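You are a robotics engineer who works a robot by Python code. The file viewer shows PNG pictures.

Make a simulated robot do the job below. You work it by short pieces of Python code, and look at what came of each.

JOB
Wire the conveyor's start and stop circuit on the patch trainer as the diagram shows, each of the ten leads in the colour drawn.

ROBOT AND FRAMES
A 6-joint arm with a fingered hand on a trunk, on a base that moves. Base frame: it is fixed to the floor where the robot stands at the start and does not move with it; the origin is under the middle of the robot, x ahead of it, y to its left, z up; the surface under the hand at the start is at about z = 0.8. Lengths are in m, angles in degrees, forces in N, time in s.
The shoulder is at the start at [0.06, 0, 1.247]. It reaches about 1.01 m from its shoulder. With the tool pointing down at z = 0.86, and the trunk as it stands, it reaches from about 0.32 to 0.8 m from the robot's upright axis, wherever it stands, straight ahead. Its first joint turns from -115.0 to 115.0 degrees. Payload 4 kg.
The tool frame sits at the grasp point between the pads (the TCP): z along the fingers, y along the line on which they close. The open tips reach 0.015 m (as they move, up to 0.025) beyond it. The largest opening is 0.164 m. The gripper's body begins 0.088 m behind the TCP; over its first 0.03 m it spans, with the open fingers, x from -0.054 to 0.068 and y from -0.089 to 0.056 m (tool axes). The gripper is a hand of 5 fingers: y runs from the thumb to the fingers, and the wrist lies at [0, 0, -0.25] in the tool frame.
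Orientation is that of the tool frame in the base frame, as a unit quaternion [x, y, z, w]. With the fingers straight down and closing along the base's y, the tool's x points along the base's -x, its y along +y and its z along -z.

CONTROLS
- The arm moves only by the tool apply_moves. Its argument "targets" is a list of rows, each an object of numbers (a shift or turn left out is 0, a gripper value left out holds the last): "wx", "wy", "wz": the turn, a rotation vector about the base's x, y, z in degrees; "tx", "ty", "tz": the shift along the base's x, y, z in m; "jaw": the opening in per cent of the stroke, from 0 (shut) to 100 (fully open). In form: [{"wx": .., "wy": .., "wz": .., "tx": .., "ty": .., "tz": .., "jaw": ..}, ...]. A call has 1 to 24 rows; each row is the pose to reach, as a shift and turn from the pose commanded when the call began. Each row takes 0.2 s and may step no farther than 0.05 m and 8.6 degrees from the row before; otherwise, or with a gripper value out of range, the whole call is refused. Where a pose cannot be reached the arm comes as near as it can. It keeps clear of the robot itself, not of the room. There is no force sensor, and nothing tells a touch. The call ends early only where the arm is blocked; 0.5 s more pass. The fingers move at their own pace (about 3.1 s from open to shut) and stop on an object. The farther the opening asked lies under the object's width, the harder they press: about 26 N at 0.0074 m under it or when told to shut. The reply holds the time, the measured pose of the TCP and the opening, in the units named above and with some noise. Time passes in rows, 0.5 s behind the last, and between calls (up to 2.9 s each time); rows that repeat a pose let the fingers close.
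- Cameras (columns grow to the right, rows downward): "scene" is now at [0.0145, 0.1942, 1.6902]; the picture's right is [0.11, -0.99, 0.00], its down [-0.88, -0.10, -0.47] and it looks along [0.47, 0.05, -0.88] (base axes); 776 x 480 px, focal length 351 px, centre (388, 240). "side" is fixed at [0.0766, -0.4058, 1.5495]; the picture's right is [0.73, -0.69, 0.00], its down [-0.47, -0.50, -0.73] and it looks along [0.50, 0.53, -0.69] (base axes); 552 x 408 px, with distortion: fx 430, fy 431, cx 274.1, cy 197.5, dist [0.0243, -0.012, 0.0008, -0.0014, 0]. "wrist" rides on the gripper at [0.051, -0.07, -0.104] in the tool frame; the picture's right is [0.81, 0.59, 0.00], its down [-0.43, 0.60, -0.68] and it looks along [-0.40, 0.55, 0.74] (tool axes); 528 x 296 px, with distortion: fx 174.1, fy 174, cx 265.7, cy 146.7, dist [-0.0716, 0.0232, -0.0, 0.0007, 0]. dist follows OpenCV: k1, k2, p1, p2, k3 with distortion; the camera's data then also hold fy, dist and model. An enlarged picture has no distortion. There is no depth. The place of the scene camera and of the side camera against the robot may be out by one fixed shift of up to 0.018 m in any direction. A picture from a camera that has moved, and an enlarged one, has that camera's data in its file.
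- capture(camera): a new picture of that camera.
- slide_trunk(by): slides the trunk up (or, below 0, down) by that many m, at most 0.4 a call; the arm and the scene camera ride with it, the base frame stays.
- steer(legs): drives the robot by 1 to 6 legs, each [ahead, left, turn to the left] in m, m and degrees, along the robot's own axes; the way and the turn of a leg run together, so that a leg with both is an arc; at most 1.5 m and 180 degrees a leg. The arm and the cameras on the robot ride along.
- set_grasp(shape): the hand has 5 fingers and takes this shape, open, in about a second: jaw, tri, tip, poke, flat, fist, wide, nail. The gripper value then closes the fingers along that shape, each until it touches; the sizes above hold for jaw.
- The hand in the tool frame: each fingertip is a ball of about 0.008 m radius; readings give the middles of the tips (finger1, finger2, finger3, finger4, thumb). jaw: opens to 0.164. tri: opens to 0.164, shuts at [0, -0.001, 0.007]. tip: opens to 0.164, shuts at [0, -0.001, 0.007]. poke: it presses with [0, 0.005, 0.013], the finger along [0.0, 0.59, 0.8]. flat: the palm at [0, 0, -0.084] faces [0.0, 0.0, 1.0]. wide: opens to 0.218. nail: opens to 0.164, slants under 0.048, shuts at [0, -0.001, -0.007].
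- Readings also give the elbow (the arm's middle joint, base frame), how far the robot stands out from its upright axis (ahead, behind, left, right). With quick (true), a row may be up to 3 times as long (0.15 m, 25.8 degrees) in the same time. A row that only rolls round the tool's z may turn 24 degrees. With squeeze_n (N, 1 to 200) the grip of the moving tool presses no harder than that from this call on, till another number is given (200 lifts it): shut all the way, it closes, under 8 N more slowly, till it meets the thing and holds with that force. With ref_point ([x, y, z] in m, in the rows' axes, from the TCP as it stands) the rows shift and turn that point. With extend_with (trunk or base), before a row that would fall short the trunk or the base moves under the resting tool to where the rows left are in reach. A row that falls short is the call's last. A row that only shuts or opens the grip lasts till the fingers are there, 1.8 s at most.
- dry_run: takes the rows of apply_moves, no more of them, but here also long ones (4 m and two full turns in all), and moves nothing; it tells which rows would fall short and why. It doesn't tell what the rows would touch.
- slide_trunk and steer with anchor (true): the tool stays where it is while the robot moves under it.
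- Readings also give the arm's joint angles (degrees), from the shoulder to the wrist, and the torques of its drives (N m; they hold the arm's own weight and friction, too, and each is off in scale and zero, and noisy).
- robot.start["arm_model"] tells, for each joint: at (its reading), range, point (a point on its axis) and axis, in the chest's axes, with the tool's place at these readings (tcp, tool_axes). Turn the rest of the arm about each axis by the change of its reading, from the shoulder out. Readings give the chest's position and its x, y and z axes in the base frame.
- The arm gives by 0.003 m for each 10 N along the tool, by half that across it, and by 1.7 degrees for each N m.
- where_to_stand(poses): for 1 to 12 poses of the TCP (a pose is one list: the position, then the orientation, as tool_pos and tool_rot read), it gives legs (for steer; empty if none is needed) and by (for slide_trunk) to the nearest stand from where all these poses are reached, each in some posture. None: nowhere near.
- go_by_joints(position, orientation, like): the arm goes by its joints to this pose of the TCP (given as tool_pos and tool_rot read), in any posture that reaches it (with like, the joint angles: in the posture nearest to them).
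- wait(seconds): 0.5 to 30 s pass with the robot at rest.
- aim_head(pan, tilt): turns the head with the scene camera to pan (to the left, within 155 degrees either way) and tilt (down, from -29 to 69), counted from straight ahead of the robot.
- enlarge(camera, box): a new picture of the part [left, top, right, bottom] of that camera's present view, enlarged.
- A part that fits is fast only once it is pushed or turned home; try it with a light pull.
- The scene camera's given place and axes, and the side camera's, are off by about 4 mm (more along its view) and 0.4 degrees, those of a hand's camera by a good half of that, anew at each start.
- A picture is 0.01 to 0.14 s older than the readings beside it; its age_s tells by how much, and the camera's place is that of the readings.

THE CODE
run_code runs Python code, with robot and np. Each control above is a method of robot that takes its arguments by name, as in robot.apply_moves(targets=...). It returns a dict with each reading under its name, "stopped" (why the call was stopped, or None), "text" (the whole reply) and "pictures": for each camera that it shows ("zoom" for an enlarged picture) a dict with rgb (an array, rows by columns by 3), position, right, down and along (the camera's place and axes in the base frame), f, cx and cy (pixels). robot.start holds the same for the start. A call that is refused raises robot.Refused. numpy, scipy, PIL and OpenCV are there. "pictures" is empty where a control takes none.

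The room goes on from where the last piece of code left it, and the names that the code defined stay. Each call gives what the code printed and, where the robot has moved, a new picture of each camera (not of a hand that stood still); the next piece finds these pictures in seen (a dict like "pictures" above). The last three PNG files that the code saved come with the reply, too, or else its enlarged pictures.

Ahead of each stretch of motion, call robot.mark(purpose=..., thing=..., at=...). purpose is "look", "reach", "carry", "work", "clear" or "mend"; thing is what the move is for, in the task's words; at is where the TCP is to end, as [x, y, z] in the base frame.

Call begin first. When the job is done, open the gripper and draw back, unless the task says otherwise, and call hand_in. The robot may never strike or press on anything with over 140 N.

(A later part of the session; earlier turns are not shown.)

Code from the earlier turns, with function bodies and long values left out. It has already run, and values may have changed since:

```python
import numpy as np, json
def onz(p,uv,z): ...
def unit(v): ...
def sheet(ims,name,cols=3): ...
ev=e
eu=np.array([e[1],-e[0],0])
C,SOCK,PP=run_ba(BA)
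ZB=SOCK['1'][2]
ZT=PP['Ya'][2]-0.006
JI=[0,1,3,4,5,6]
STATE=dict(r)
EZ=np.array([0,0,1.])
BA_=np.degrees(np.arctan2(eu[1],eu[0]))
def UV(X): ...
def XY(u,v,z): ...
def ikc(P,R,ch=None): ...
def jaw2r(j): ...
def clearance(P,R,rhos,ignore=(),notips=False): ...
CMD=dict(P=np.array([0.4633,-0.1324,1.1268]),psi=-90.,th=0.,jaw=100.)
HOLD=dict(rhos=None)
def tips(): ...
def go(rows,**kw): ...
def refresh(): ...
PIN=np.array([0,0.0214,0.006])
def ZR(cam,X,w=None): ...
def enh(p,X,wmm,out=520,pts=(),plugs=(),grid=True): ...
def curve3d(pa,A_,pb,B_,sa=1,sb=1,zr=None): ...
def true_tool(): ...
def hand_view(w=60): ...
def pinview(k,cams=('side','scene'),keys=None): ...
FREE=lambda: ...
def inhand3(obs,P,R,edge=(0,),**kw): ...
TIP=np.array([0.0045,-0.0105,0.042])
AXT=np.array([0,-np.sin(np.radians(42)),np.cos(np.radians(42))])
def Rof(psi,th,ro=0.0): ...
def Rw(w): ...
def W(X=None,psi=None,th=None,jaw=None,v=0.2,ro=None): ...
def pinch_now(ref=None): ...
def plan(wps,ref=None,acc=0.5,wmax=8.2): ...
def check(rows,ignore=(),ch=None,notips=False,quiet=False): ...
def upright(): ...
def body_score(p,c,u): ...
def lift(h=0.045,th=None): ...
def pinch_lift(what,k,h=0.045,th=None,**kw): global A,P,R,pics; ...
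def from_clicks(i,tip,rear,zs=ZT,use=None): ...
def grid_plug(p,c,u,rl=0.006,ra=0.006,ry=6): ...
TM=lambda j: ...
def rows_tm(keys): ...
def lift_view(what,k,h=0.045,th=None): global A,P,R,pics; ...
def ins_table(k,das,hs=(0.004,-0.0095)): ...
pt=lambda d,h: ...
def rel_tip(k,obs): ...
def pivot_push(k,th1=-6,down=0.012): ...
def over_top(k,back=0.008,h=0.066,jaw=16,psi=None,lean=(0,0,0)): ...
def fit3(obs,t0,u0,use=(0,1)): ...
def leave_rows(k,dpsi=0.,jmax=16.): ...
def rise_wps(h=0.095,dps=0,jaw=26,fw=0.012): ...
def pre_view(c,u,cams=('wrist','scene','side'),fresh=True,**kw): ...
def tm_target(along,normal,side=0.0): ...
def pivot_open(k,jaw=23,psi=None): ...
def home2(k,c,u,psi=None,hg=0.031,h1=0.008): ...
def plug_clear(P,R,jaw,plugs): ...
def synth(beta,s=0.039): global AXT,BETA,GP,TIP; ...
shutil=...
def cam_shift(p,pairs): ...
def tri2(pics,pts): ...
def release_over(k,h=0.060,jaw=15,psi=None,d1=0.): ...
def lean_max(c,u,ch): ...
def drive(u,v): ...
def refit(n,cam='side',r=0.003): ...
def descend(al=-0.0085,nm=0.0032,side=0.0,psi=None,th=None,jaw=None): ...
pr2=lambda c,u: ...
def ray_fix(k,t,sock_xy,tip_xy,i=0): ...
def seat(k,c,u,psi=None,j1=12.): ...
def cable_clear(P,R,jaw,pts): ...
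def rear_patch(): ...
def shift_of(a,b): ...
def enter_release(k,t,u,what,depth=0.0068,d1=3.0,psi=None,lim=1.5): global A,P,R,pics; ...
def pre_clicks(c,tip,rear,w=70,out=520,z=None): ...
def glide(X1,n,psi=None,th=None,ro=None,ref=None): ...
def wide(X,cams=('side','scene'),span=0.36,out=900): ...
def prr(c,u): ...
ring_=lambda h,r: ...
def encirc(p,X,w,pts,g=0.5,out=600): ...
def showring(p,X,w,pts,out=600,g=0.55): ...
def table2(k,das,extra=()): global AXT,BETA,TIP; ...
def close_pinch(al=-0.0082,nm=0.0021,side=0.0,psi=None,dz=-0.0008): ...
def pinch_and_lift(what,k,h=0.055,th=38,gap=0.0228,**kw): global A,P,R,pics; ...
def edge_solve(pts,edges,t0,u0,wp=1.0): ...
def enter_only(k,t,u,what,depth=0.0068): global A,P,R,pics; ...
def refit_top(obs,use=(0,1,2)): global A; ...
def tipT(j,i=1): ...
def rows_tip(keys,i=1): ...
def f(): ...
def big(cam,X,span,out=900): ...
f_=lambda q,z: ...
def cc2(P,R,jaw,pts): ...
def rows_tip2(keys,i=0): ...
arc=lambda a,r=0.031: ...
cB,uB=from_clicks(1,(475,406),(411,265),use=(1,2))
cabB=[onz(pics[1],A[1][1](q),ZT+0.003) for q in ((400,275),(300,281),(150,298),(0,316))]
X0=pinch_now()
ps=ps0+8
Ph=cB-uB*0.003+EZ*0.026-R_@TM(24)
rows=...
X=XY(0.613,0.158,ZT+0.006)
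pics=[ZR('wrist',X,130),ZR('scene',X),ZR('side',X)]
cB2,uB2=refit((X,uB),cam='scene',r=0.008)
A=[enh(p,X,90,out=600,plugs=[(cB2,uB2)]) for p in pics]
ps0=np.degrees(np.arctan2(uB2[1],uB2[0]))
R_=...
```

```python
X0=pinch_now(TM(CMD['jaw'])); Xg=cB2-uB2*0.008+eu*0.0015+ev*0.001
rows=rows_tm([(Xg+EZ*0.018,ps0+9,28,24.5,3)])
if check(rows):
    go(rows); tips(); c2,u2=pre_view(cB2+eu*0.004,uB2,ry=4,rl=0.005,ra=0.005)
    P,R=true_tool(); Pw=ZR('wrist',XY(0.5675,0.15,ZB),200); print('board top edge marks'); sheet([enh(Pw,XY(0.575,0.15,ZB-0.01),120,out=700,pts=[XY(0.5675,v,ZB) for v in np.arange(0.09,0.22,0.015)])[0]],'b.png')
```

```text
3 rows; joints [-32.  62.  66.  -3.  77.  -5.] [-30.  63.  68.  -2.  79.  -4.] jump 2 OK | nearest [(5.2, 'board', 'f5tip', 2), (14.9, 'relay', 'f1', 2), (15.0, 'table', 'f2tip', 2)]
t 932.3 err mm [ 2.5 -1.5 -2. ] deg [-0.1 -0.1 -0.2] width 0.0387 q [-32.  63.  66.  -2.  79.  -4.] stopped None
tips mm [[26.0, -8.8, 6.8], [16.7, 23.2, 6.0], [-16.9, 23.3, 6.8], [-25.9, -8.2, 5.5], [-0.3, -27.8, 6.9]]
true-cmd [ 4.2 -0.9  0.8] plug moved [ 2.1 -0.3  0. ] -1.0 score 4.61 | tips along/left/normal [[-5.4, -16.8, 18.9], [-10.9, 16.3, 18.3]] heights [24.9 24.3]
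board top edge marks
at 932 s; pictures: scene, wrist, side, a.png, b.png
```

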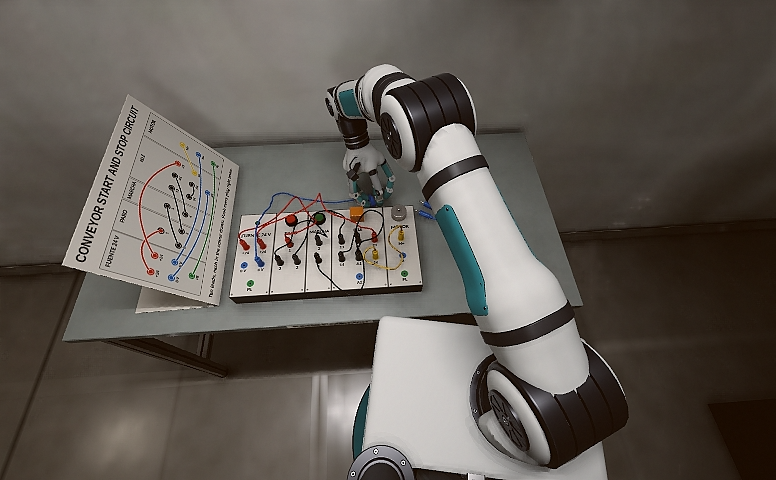

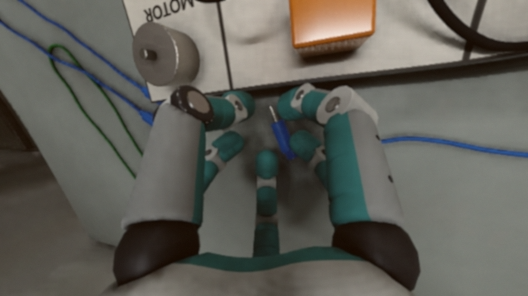

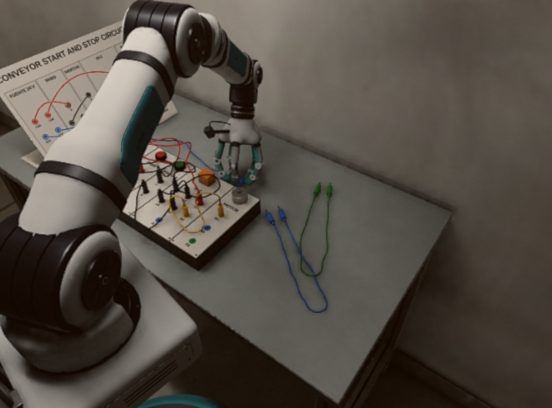

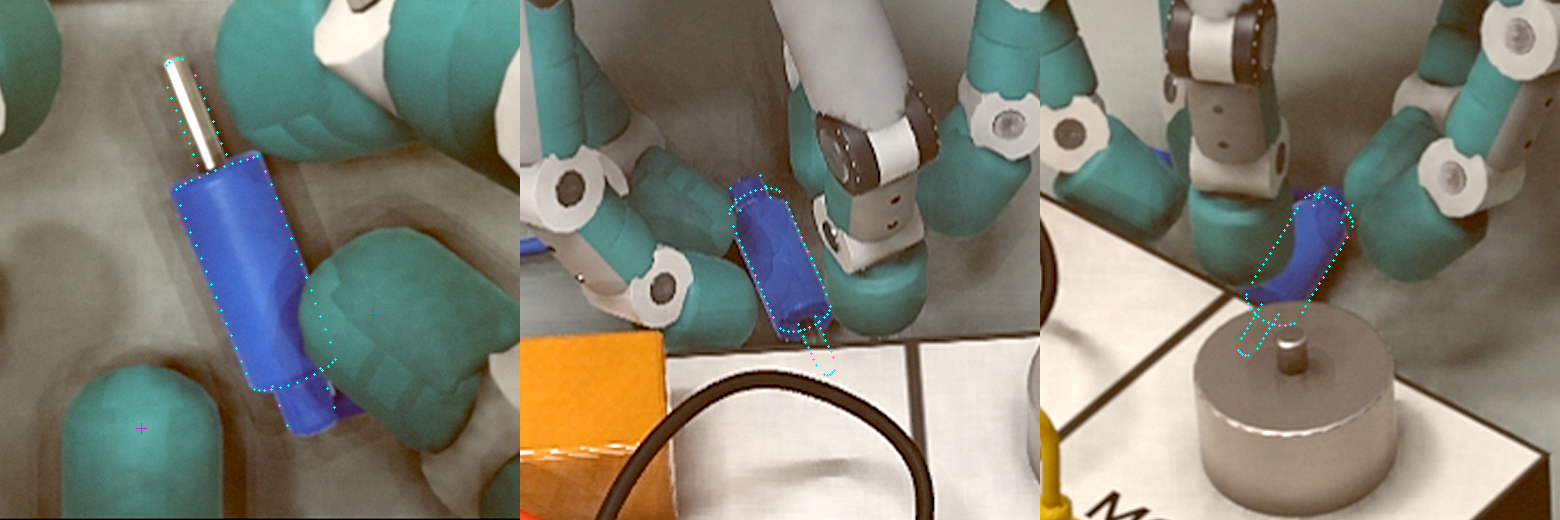

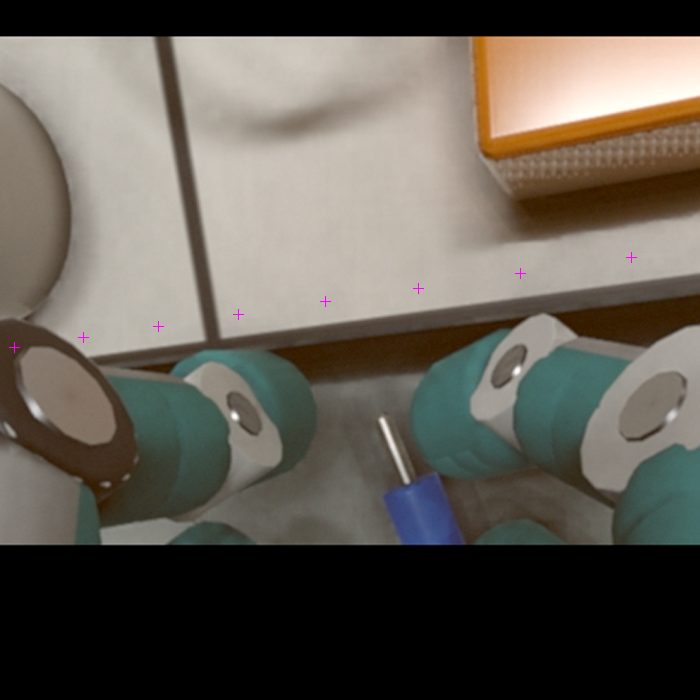

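```python
X0=tm_target(-0.0075,0.0028,0.0)
rows=rows_tm([(X0+EZ*0.006,None,None,23,2),(X0,None,None,22.5,1),(X0-EZ*0.0008,None,None,10,3),(X0-EZ*0.0012,None,None,10,1)])
if check(rows):
    go(rows,squeeze_n=10); T=tips()
    if T[1][0]-T[2][0]>0.0225:
        T=np.array(STATE['fingertips']); MID=(T[1]+T[2])/2; X0=pinch_now(MID); HOLD['rhos']=T
        rows=plan([W(X0+eu*0.012+EZ*0.004,psi=CMD['psi']+10,v=0.05),W(XY(0.645,0.162,X0[2]+0.005),psi=BA_-95,v=0.06),W(XY(0.646,0.160,X0[2]+0.002),psi=BA_-84,v=0.04)],ref=MID)
        if check(rows): go(rows); tips()
    A,pics,P,R=hand_view()
```

```text
7 rows; joints [-32.  64.  62.  -2.  78.  -4.] [-32.  67.  65.  -2.  79.  -4.] jump 1 OK | nearest [(-2.0, 'table', 'f2tip', 6), (5.5, 'board', 'f5tip', 0), (14.7, 'relay', 'f1', 0)]
t 934.1 err mm [ 1.2 -1.7 -1.1] deg [-0.1 -0.1 -0.2] width 0.0263 q [-32.  67.  62.  -2.  79.  -4.] stopped None
tips mm [[10.3, -4.1, 1.0], [11.8, 8.9, 3.3], [-11.9, 9.7, 2.4], [-9.1, -2.9, 0.8], [0.5, -13.0, 2.8]]
9 rows; joints [-40.  59.  59. -30.  59. -47.] [-32.  68.  77.  -5.  80.  -9.] jump 5 OK | nearest [(0.0, 'table', 'f2tip', 8), (21.5, 'board', 'f1', 5), (27.7, 'relay', 'f1', 4)]
t 936.4 err mm [ 0.6 -0.5 -1.9] deg [ 0.   0.1 -0. ] width 0.02 q [-40.  59.  77. -30.  59. -48.] stopped None
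tips mm [[9.4, -3.6, 0.7], [10.3, 9.4, 3.8], [-12.0, 9.2, 3.4], [-7.6, -3.1, 1.4], [0.7, -12.4, 4.4]]
at 936 s; pictures: scene, wrist, side, a.png
```

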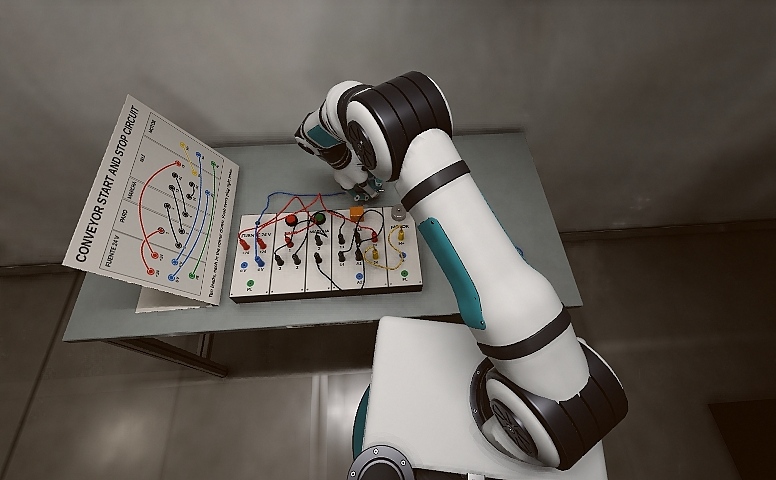

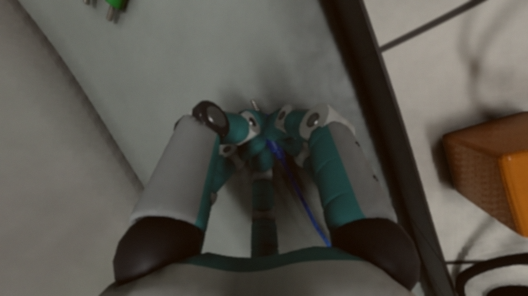

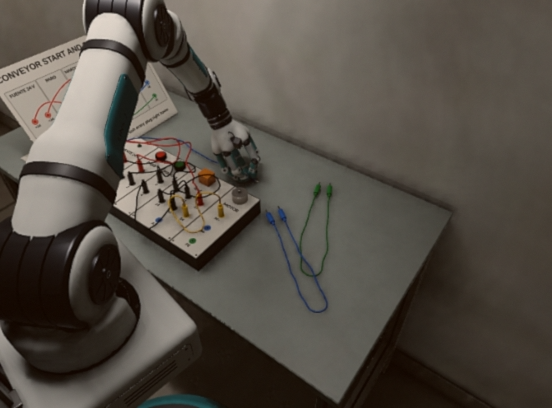

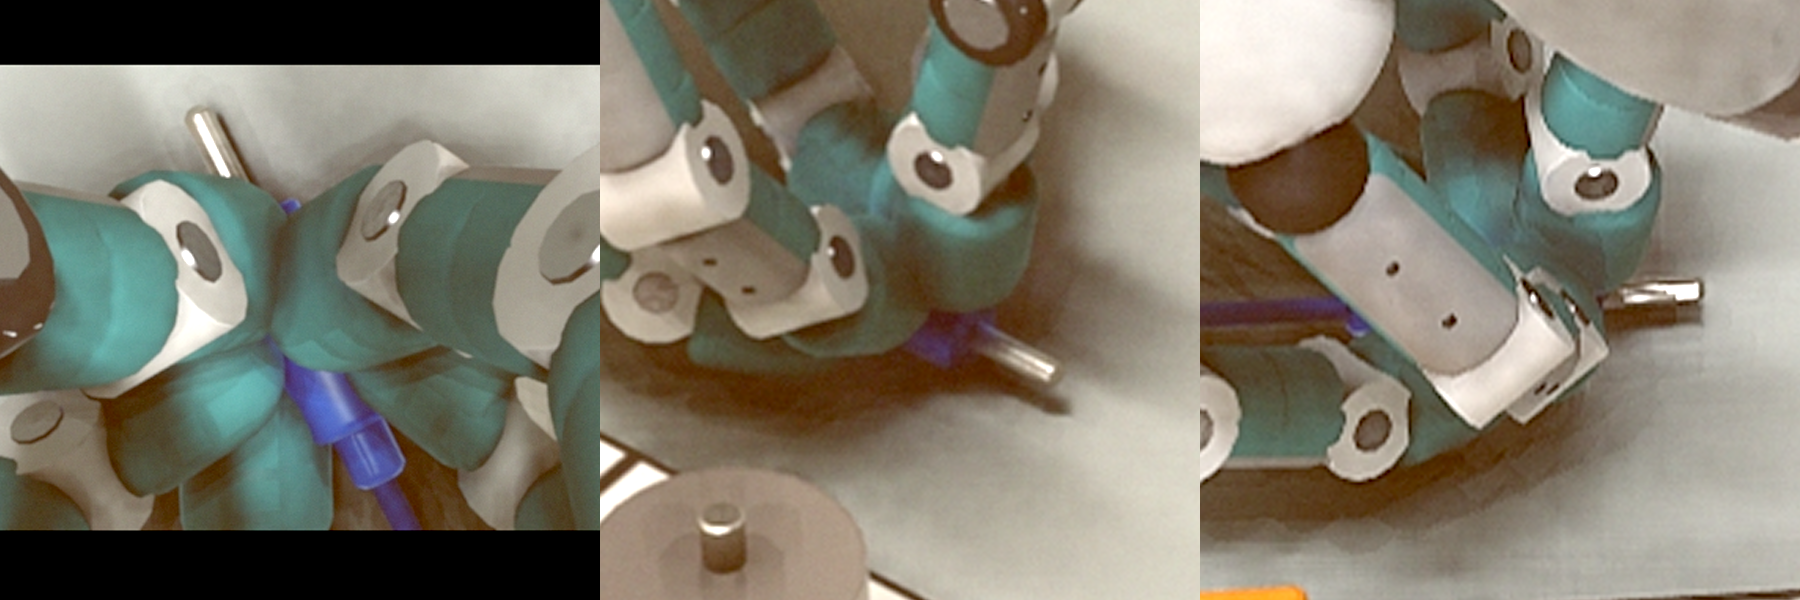

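```python
t,u=inhand3([(0,(197,108),0),(0,(383,477),0.053),(1,(457,376),0),(2,(503,290),0)],P,R,edge=(),beta=(57,8),sp=(0.039,0.004),ax=(0,0.15))
print(np.round(UV(t)-[0,0,ZT],4),np.round(UV(u),3))
T=np.array(STATE['fingertips']); MID=(T[1]+T[2])/2; X0=pinch_now(MID); hm=(P+R@MID)[2]-ZT; print('tips height',hm)
X1=X0-EZ*(hm-0.0098)
rows=rows_tm([(X1,None,None,16,1),(X1,None,32,23,2),(X1,None,44,23,2)])
if check(rows):
    robot.mark(purpose='reach',thing='second blue plug',at=[float(x) for x in rows[-1]['P']]); go(rows); HOLD['rhos']=None; tips()
    c0=t-u*0.0305; c0[2]=ZT+0.006; c2,u2=pre_view(c0,unit(u*[1,1,0]),ry=6,rl=0.006,ra=0.006)
```

```text
tip [  2.  -22.1  29.2] axis [ 0.009 -0.75   0.661] beta 48.6 pinch from tip 40.5 off axis -1.5 thumb behind tip 23.7 [ 0.26 -0.9  -0.53 -0.93 -0.06 -0.13 -1.7  -0.49 -0.48 -0.23  0.01  0.08 -0.21]
[0.6502 0.1219 0.0064] [ 0.092 -0.969 -0.231]
tips height 0.014258307119794256
5 rows; joints [-44.  59.  68. -40.  59. -48.] [-39.  67.  78. -30.  74. -41.] jump 6 OK | nearest [(-0.2, 'table', 'f2tip', 0), (20.7, 'board', 'f1', 4), (27.0, 'relay', 'f1', 4)]
t 937.9 err mm [ 1.8 -1.5 -0.4] deg [ 0.4 -0.2 -0. ] width 0.0378 q [-44.  66.  69. -40.  73. -41.] stopped None
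tips mm [[23.2, -7.5, 6.1], [15.7, 20.8, 6.7], [-16.1, 21.7, 6.1], [-24.7, -8.4, 6.7], [0.2, -26.3, 6.0]]
true-cmd [2.3 0.7 0.4] plug moved [ 6.8 -3.9  0. ] 1.0 score 4.59 | tips along/left/normal [[-13.3, -18.3, 3.5], [-14.1, 13.5, 3.4]] heights [9.5 9.4]
at 938 s; pictures: scene, wrist, side, a.png
```

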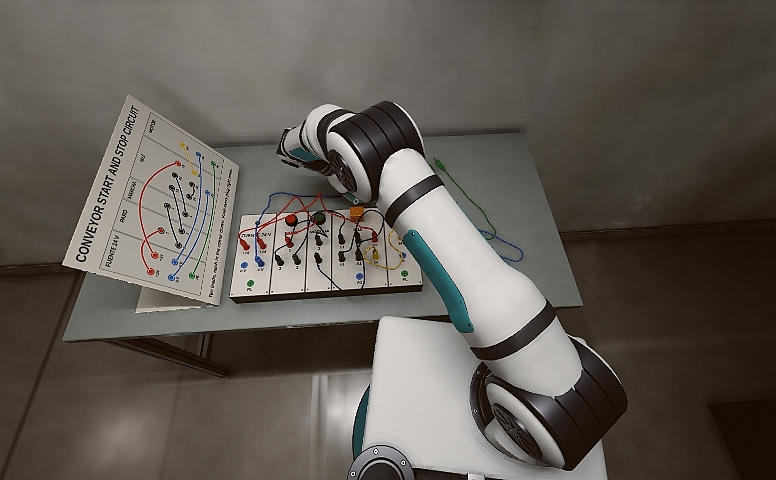

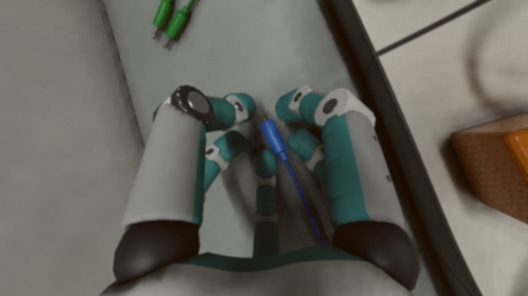

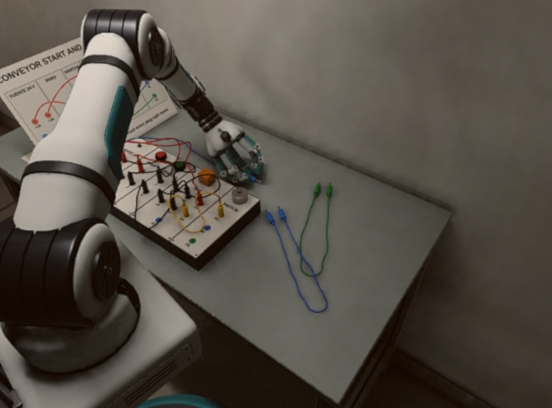

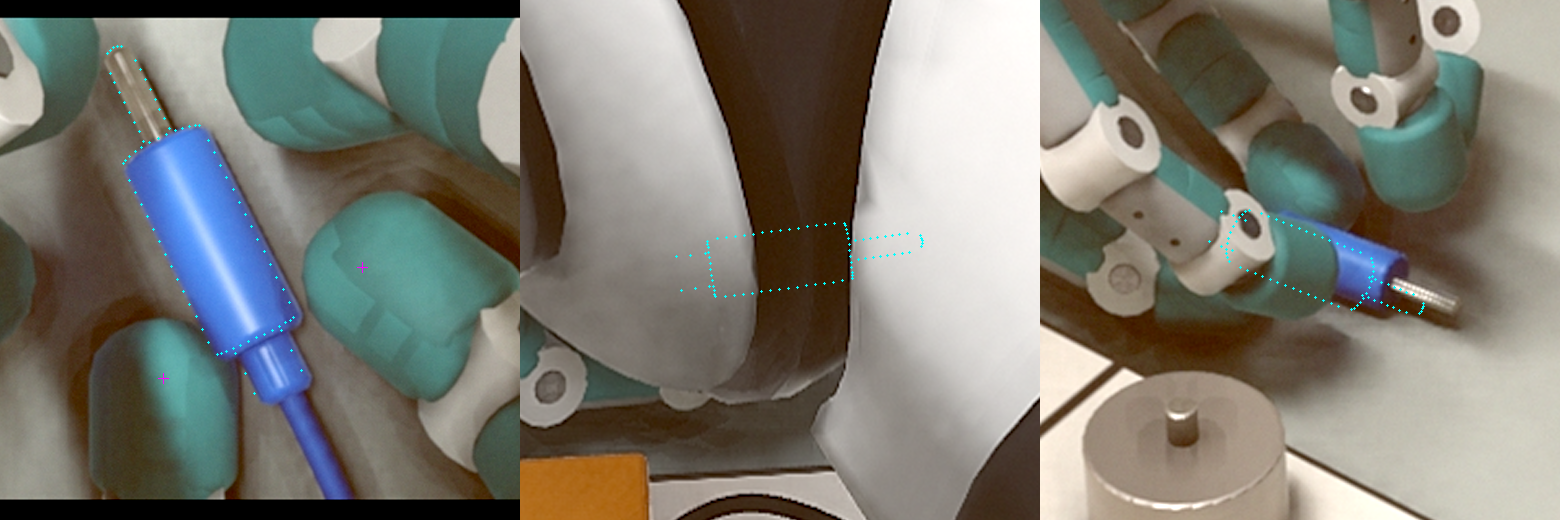

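```python
def close_pinch(al=-0.0082,nm=0.0021,side=0.0,psi=None,dz=-0.0008):
    X0=tm_target(al,nm,side); n=0 if psi is None else int(np.ceil(abs(psi-CMD['psi'])/4.5-0.6))
    if np.linalg.norm((X0-pinch_now(TM(CMD['jaw'])))[:2])>0.003: n=max(n,2)
    pre=[] if n==0 else [(X0+EZ*0.0008,psi,None,22,n)]
    return rows_tm(pre+[(X0,psi,None,18,1),(X0,None,None,12,2),(X0+EZ*dz*0.5,None,None,12,1),(X0+EZ*dz,None,None,5,1),(X0+EZ*dz,None,None,5,1)])
pinch_and_lift('second blue plug','M-',h=0.05,side=-0.001,al=-0.0088,nm=0.0019,dz=-0.002)
```

```text
8 rows; joints [-44.  67.  67. -40.  73. -41.] [-43.  68.  69. -40.  74. -41.] jump 1 OK | nearest [(-3.8, 'table', 'f2tip', 6), (20.8, 'board', 'f1', 2), (28.8, 'relay', 'f1', 0)]
t 940.0 err mm [ 1.8 -0.5  1.7] deg [ 0.4 -0.2 -0.1] width 0.0309 q [-44.  68.  67. -40.  73. -41.] stopped None
tips mm [[10.9, -4.6, 1.0], [12.1, 9.1, 1.3], [-10.7, 7.3, 1.1], [-10.6, -5.2, 1.0], [0.4, -15.2, 2.4]]
NOT LIFTED
at 940 s; pictures: scene, wrist, side, a.png
```

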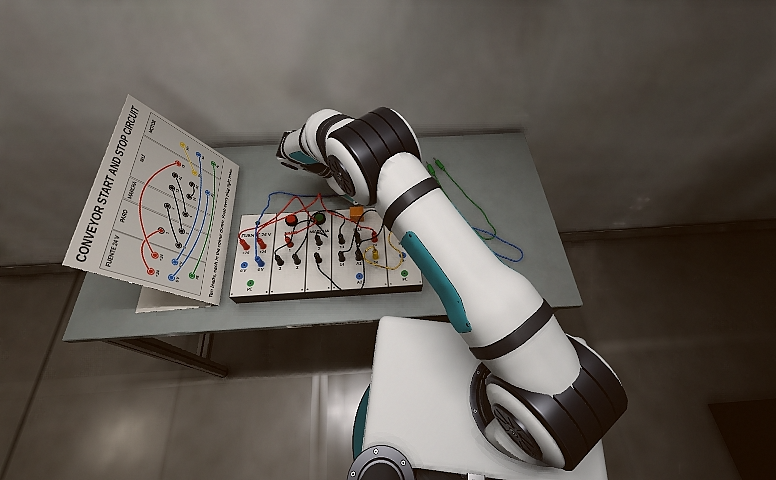

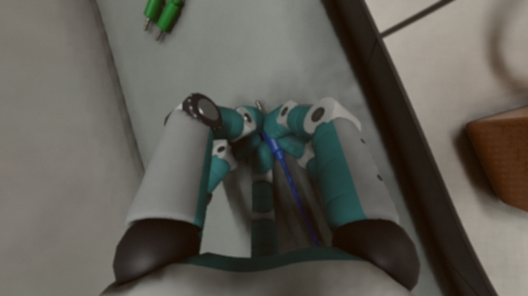

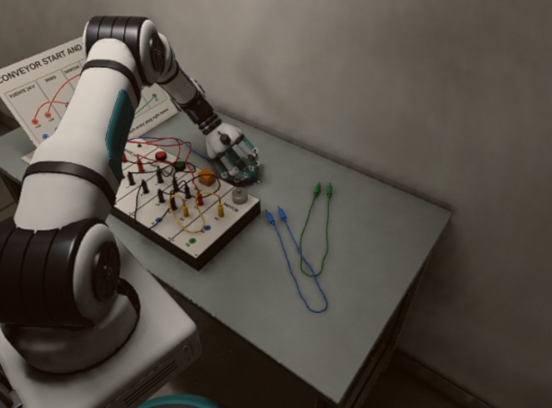

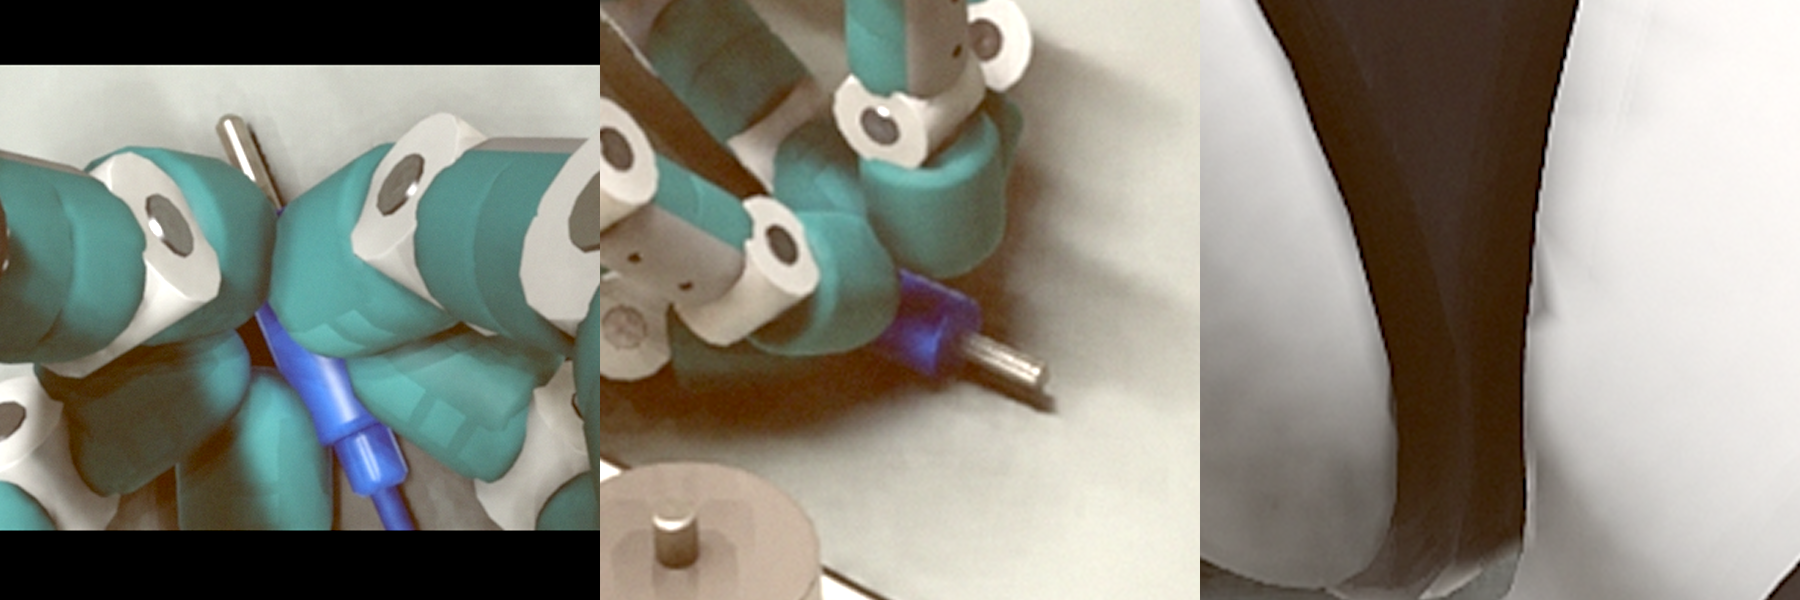

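```python
lift_view('second blue plug','M-',h=0.025,th=42)
```

```text
tips mm [[10.9, -4.6, 1.0], [12.1, 9.1, 1.3], [-10.7, 7.3, 1.1], [-10.6, -5.2, 1.0], [0.4, -15.2, 2.4]]
t 941.3 err mm [ 0.1 -2.  -0.1] deg [-0.1  0.1  0.1] width 0.0311 q [-44.  64.  70. -38.  73. -42.] stopped None
tips mm [[11.9, -3.8, 0.8], [11.4, 11.3, 2.2], [-11.3, 8.4, 2.3], [-10.6, -5.2, 1.0], [0.4, -15.2, 2.4]]
at 942 s; pictures: scene, wrist, side, a.png
```

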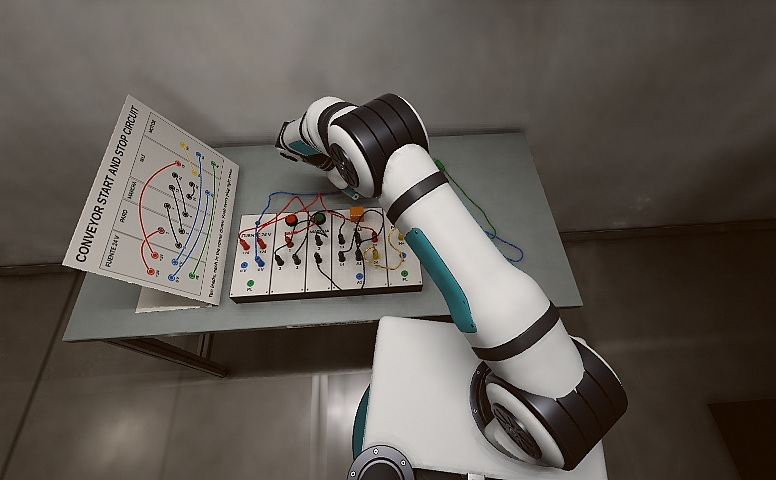

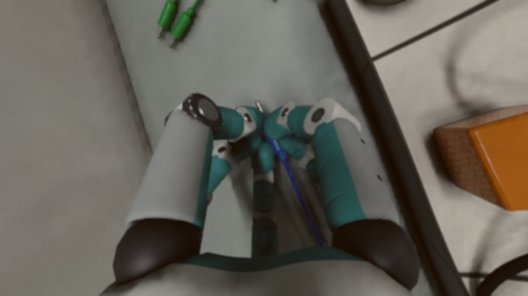

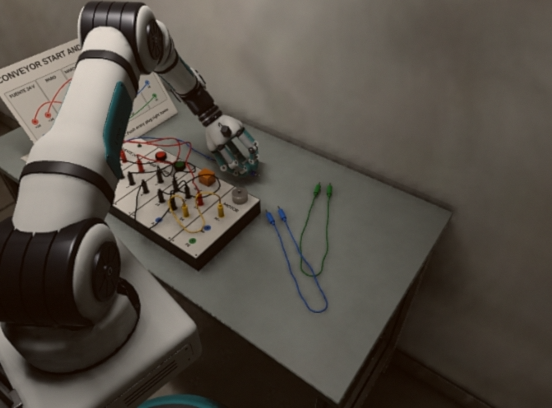

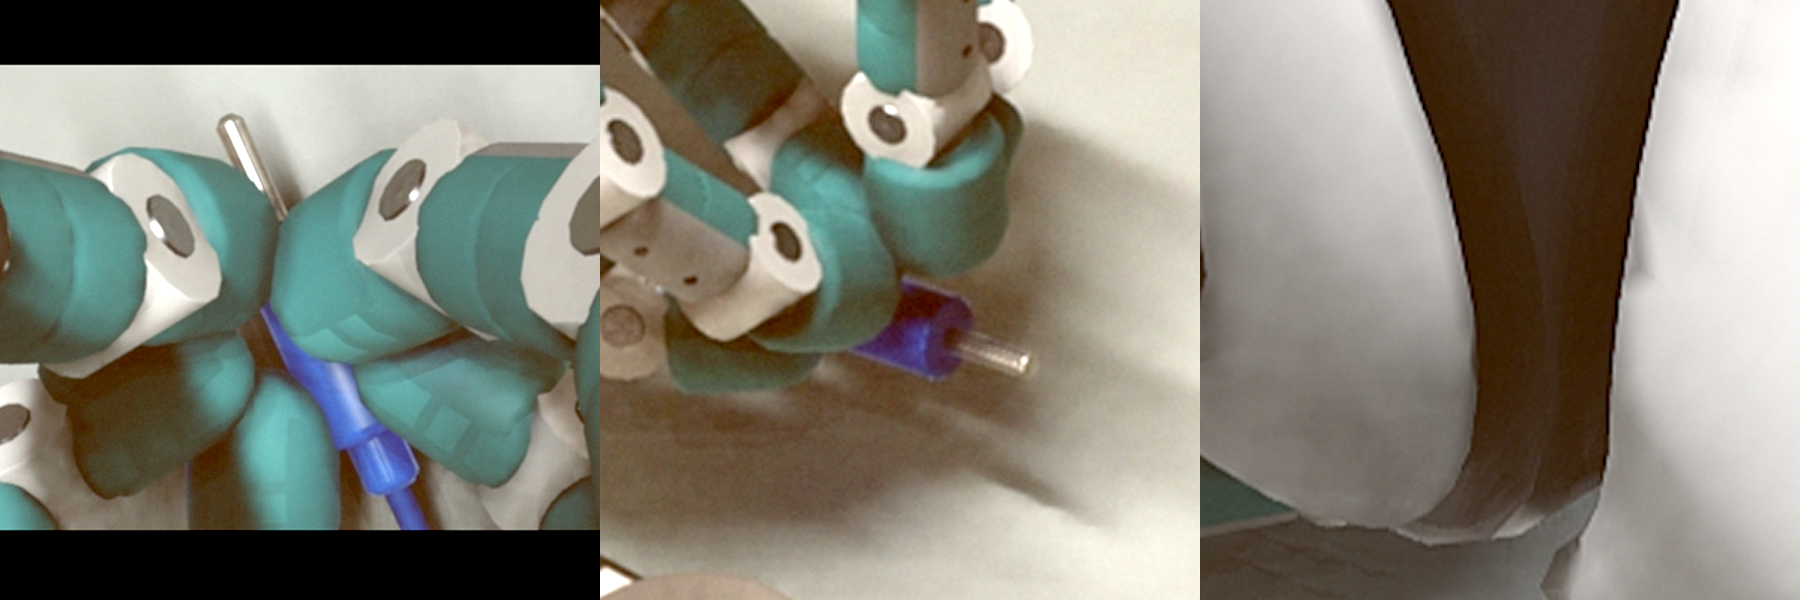

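```python
t,u=inhand3([(0,(228,116),0),(0,(394,487),0.053),(1,(433,365),0)],P,R,edge=(),beta=(46,6),sp=(0.039,0.003),ax=(0,0.15))
RE=TIP-AXT*0.053; print(upright())
ins_table('M-',(85,95,105),hs=(0.004,-0.007))
X=XY(0.43,0.115,ZB+0.015); py=[ZR('scene',X),ZR('side',X)]; Ay=[enh(p,X,130,out=800,pts=[SOCK['M-'],SOCK['M-']+EZ*0.02,SOCK['M-']+EZ*0.04]) for p in py]; sheet([a[0] for a in Ay],'a.png')
```

```text
tip [  3.2 -16.8  31.4] axis [ 0.048 -0.738  0.673] beta 47.6 pinch from tip 39.4 off axis 3.6 thumb behind tip 20.8 [ 0.58  0.3  -0.21 -0.4   0.21 -0.4  -0.3  -0.09  0.06  0.03  0.05]
{'th': np.float64(-47.63740303412936), 'ro': 2.726413578204365}
85 [(4.8, 'board', 'f5tip'), (20.0, 'plug M+', 'f3'), (52.7, 'plug 24', 'f2tip')] 8.2 [[138, 78, 49, -171], [141, 70, 34, -151], [139, 40, 24, -110], [133, 0, 28, -62]]
95 [(4.8, 'board', 'f5tip'), (17.4, 'plug M+', 'f4'), (46.9, 'motor', 'f4')] 4.1 [[133, 66, 52, -168], [137, 60, 37, -150], [137, 37, 27, -117], [133, 0, 28, -72]]
105 [(4.8, 'board', 'f5tip'), (11.0, 'plug M+', 'f4'), (35.5, 'motor', 'f4')] 1.9 [[127, 57, 55, -165], [133, 51, 41, -151], [135, 33, 30, -124], [134, 0, 28, -82]]
at 944 s; pictures: a.png
```

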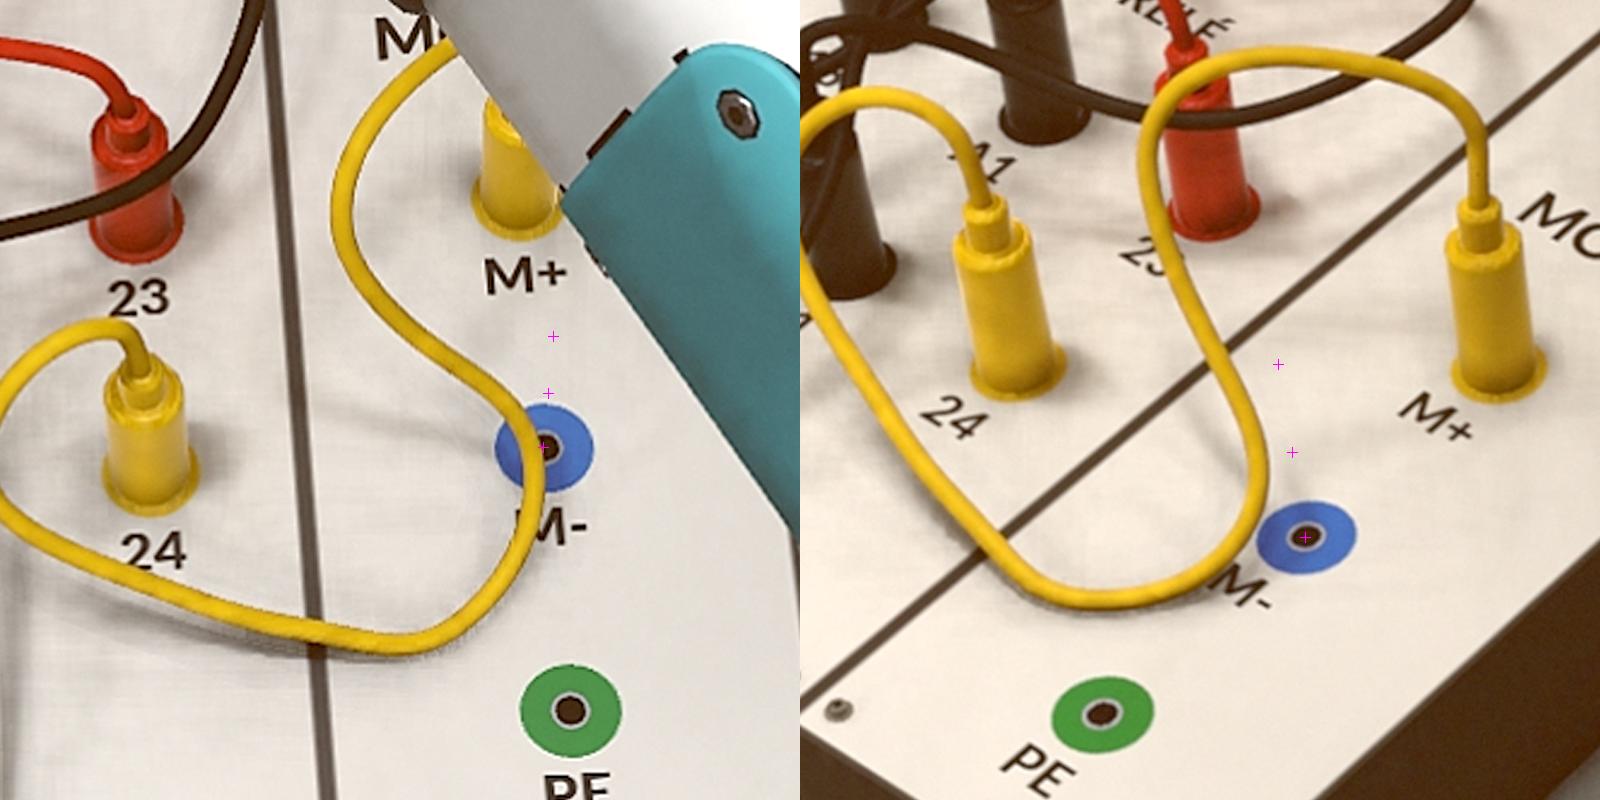

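```python
ys=[(450,48),(380,105),(345,180),(350,265),(400,325),(470,372),(520,420),(535,480),(520,555),(470,615),(400,647),(320,632)]
yd=[(680,180),(670,110),(590,68),(490,55),(400,72),(355,120),(350,180),(378,280),(425,370),(457,460),(445,530),(390,580),(300,600),(220,575),(140,490)]
Y3=curve3d(py[0],[Ay[0][1](q) for q in ys],py[1],[Ay[1][1](q) for q in yd],zr=(ZB-0.003,ZB+0.09)); print(Y3, np.round(UV(SOCK['M-'])*1e3))
```

```text
[[[486, 103, 31], [464, 105, 70]], [[453, 117, 71]], [[442, 123, 68]], [[434, 123, 55]], [[430, 115, 41]], [[427, 104, 29]], [[424, 96, 18]], [[417, 94, 9]], [[406, 97, 4]], [[397, 106, 3]], [[390, 118, 6], [389, 118, 9]], [[389, 131, 16]]] [427.  91. 842.]
at 944 s; pictures: none, as the robot has not moved
```

```python
k='M-'; S_=SOCK[k]; o=upright(); o['th']=max(o['th'],-47.5); o['ro']*=0.5; ps=BA_+180+100-360
wps=[W(XY(0.665,0.125,ZB+0.06),psi=-72,th=12,v=0.14),
     W(XY(0.65,0.135,ZB+0.18),psi=-70,th=-16,v=0.17),
     W(XY(0.55,0.08,ZB+0.19),psi=ps,th=-30,v=0.18),
     W(XY(0.465,0.045,ZB+0.10),th=-43,ro=o['ro'],v=0.16),
     W(XY(0.43,0.05,ZB+0.032),th=o['th'],v=0.11),
     W(XY(0.427,0.064,ZB+0.014),v=0.06),W(S_+EZ*0.011,v=0.045)]
rows=plan(wps,ref=TIP); check(rows)
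for w in rows[::2]:
    Rr=Rw(w); re=w['P']+Rr@RE; q=ikc(w['P'],Rr); print(np.round(UV(w['P']+Rr@TIP)-[0,0,ZB],3),round(w['psi']),round(w['th']),'span',round(np.linalg.norm(re-SOCK['0R']-EZ*0.035),3),None if q is None else np.round(q[JI]).astype(int))
```

```text
25 rows; joints [ -42.   15.   74.  -35.   55. -163.] [  5.  59. 130.  59.  68. -46.] jump 9 OK | nearest [(17.9, 'plug M+', 'f4', 24), (22.8, 'board', 'f5tip', 24), (42.0, 'table', 'f2tip', 0)]
[ 0.653  0.119 -0.001] -73 36 span 0.339 [-42  59  74 -35  68 -46]
[0.663 0.123 0.037] -72 20 span 0.345 [-36  49  80 -22  59 -59]
[0.664 0.128 0.091] -71 4 span 0.358 [-30  39  84  -5  57 -76]
[0.657 0.133 0.157] -70 -9 span 0.382 [-25  32  86  10  61 -90]
[0.63  0.126 0.185] -70 -21 span 0.395 [ -19   27   92   23   64 -103]
[0.57 0.09 0.19] -70 -28 span 0.403 [ -12   19  105   31   64 -114]
[0.517 0.064 0.173] -70 -35 span 0.408 [  -5   15  116   38   65 -127]
[0.48  0.048 0.125] -70 -41 span 0.402 [   1   18  123   44   63 -141]
[0.454 0.045 0.082] -70 -45 span 0.392 [   4   24  127   48   61 -150]
[0.434 0.048 0.044] -70 -47 span 0.383 [   5   29  128   51   59 -158]
[0.428 0.057 0.019] -70 -48 span 0.371 [   4   33  129   54   57 -162]
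[0.427 0.075 0.012] -70 -48 span 0.353 [   2   34  129   57   55 -163]
[0.427 0.091 0.011] -70 -48 span 0.336 [  -1   34  130   59   55 -163]
at 944 s; pictures: none, as the robot has not moved
```

```python
wps[1]=W(XY(0.655,0.13,ZB+0.195),psi=-70,th=-18,v=0.18); wps[2]=W(XY(0.55,0.08,ZB+0.205),psi=ps,th=-30,v=0.19)
rows=plan(wps,ref=TIP)
if check(rows):
    robot.mark(purpose='carry',thing='second blue plug to socket M-',at=[float(x) for x in rows[-1]['P']])
    n1=len(rows)-7; go(rows[:n1]); T=tips(); rest=rows[n1:]; refresh(); wide(XY(0.5,0.22,ZB+0.04),span=0.55)
```

```text
25 rows; joints [ -42.   14.   74.  -35.   55. -163.] [  5.  59. 130.  59.  68. -46.] jump 9 OK | nearest [(17.9, 'plug M+', 'f4', 24), (22.8, 'board', 'f5tip', 24), (42.6, 'table', 'f2tip', 0)]
t 947.9 err mm [ 0.5 -0.1 -0.8] deg [-0.1  0.3 -0.4] width 0.0305 q [   4.   25.  128.   49.   60. -153.] stopped None
tips mm [[11.9, -3.8, 0.8], [11.3, 10.5, 2.5], [-10.8, 9.4, 2.4], [-10.6, -4.0, 0.7], [0.4, -15.2, 2.4]]
at 948 s; pictures: scene, wrist, side, w.png
```

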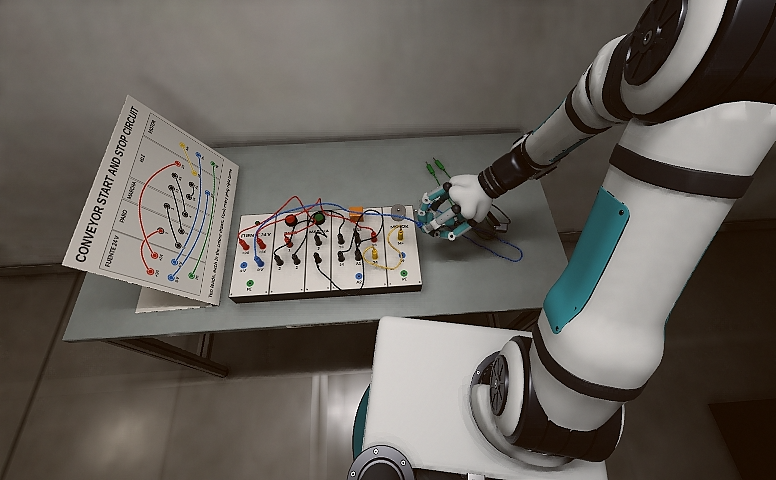

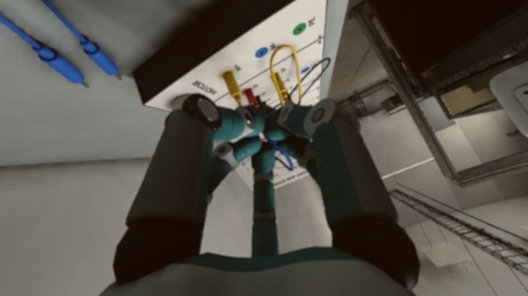

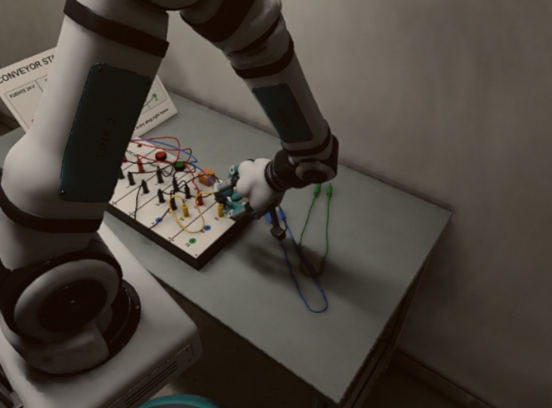

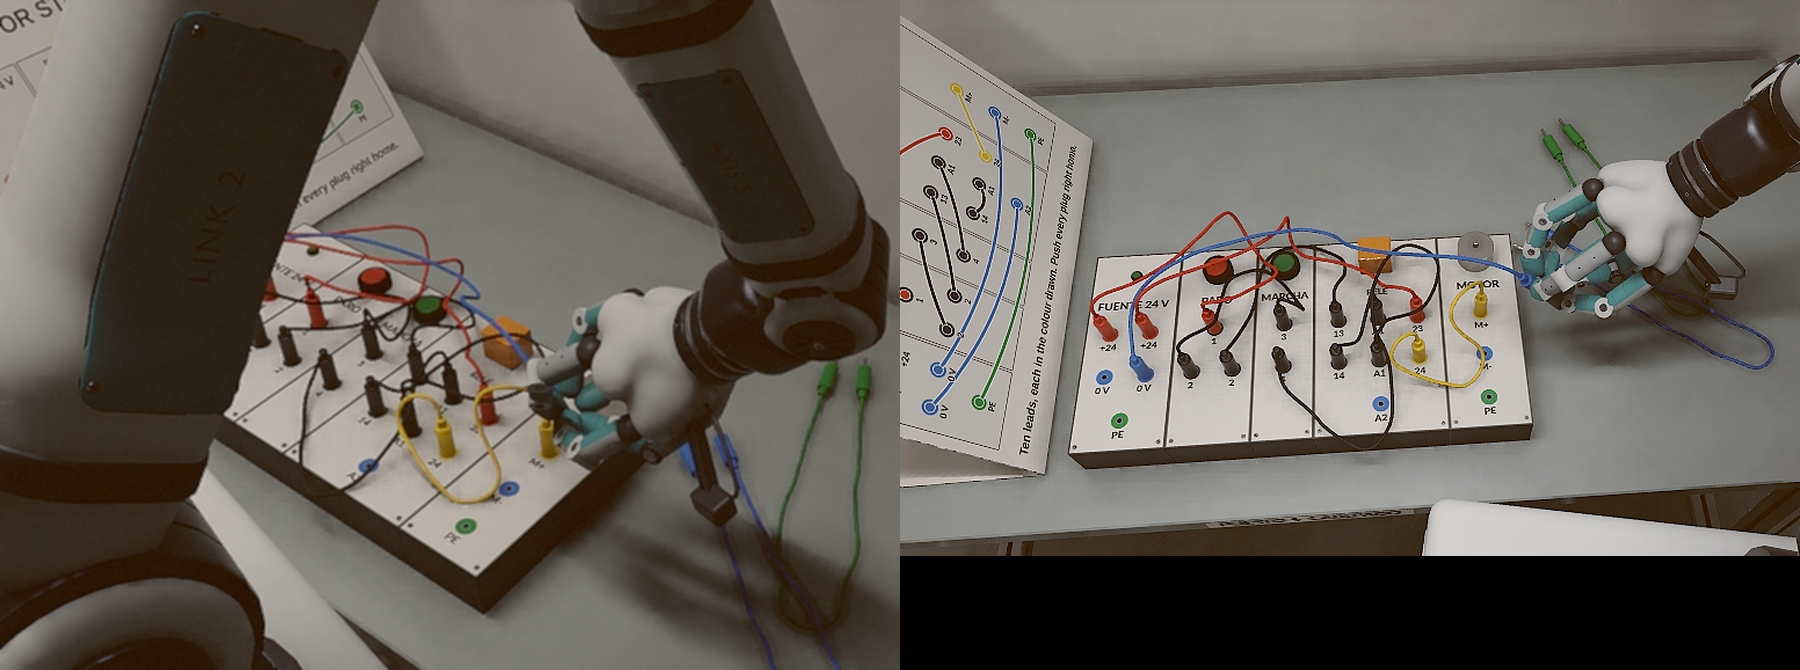

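```python
go(rest); tips()
A,pics,P,R,t,u=pinview(k,keys=FREE(),cams=('side','scene')); shutil.copy('a.png','b.png')
pk_=pics; Ak=A
B=enh(pics[3],t-u*0.026,48,out=720,plugs=[(t-u*0.0305,u)],pts=[S_]); sheet([B[0]],'a.png')
```

```text
t 952.0 err mm [ 1.8 -1.1 -0.7] deg [ 0.1 -0.1 -0.2] width 0.0305 q [  -1.   33.  130.   59.   55. -162.] stopped None
tips mm [[11.9, -3.8, 0.8], [11.3, 10.5, 2.5], [-10.8, 9.4, 2.4], [-10.6, -4.0, 0.7], [0.4, -15.2, 2.4]]
wrist A2(0.6,5.6|8.1,36) PER(1.0,3.8|8.2,48)
 -> [ 0.98 -1.67 -1.55 -0.05  0.   -0.06] rms 0.21
true-cmd [ 1.4 -2.1  0.9] tip-socket [ 1.44 -2.05 11.85] axis [-0.0219 -0.0111 -0.9997]
at 954 s; pictures: scene, wrist, side, b.png, a.png
```

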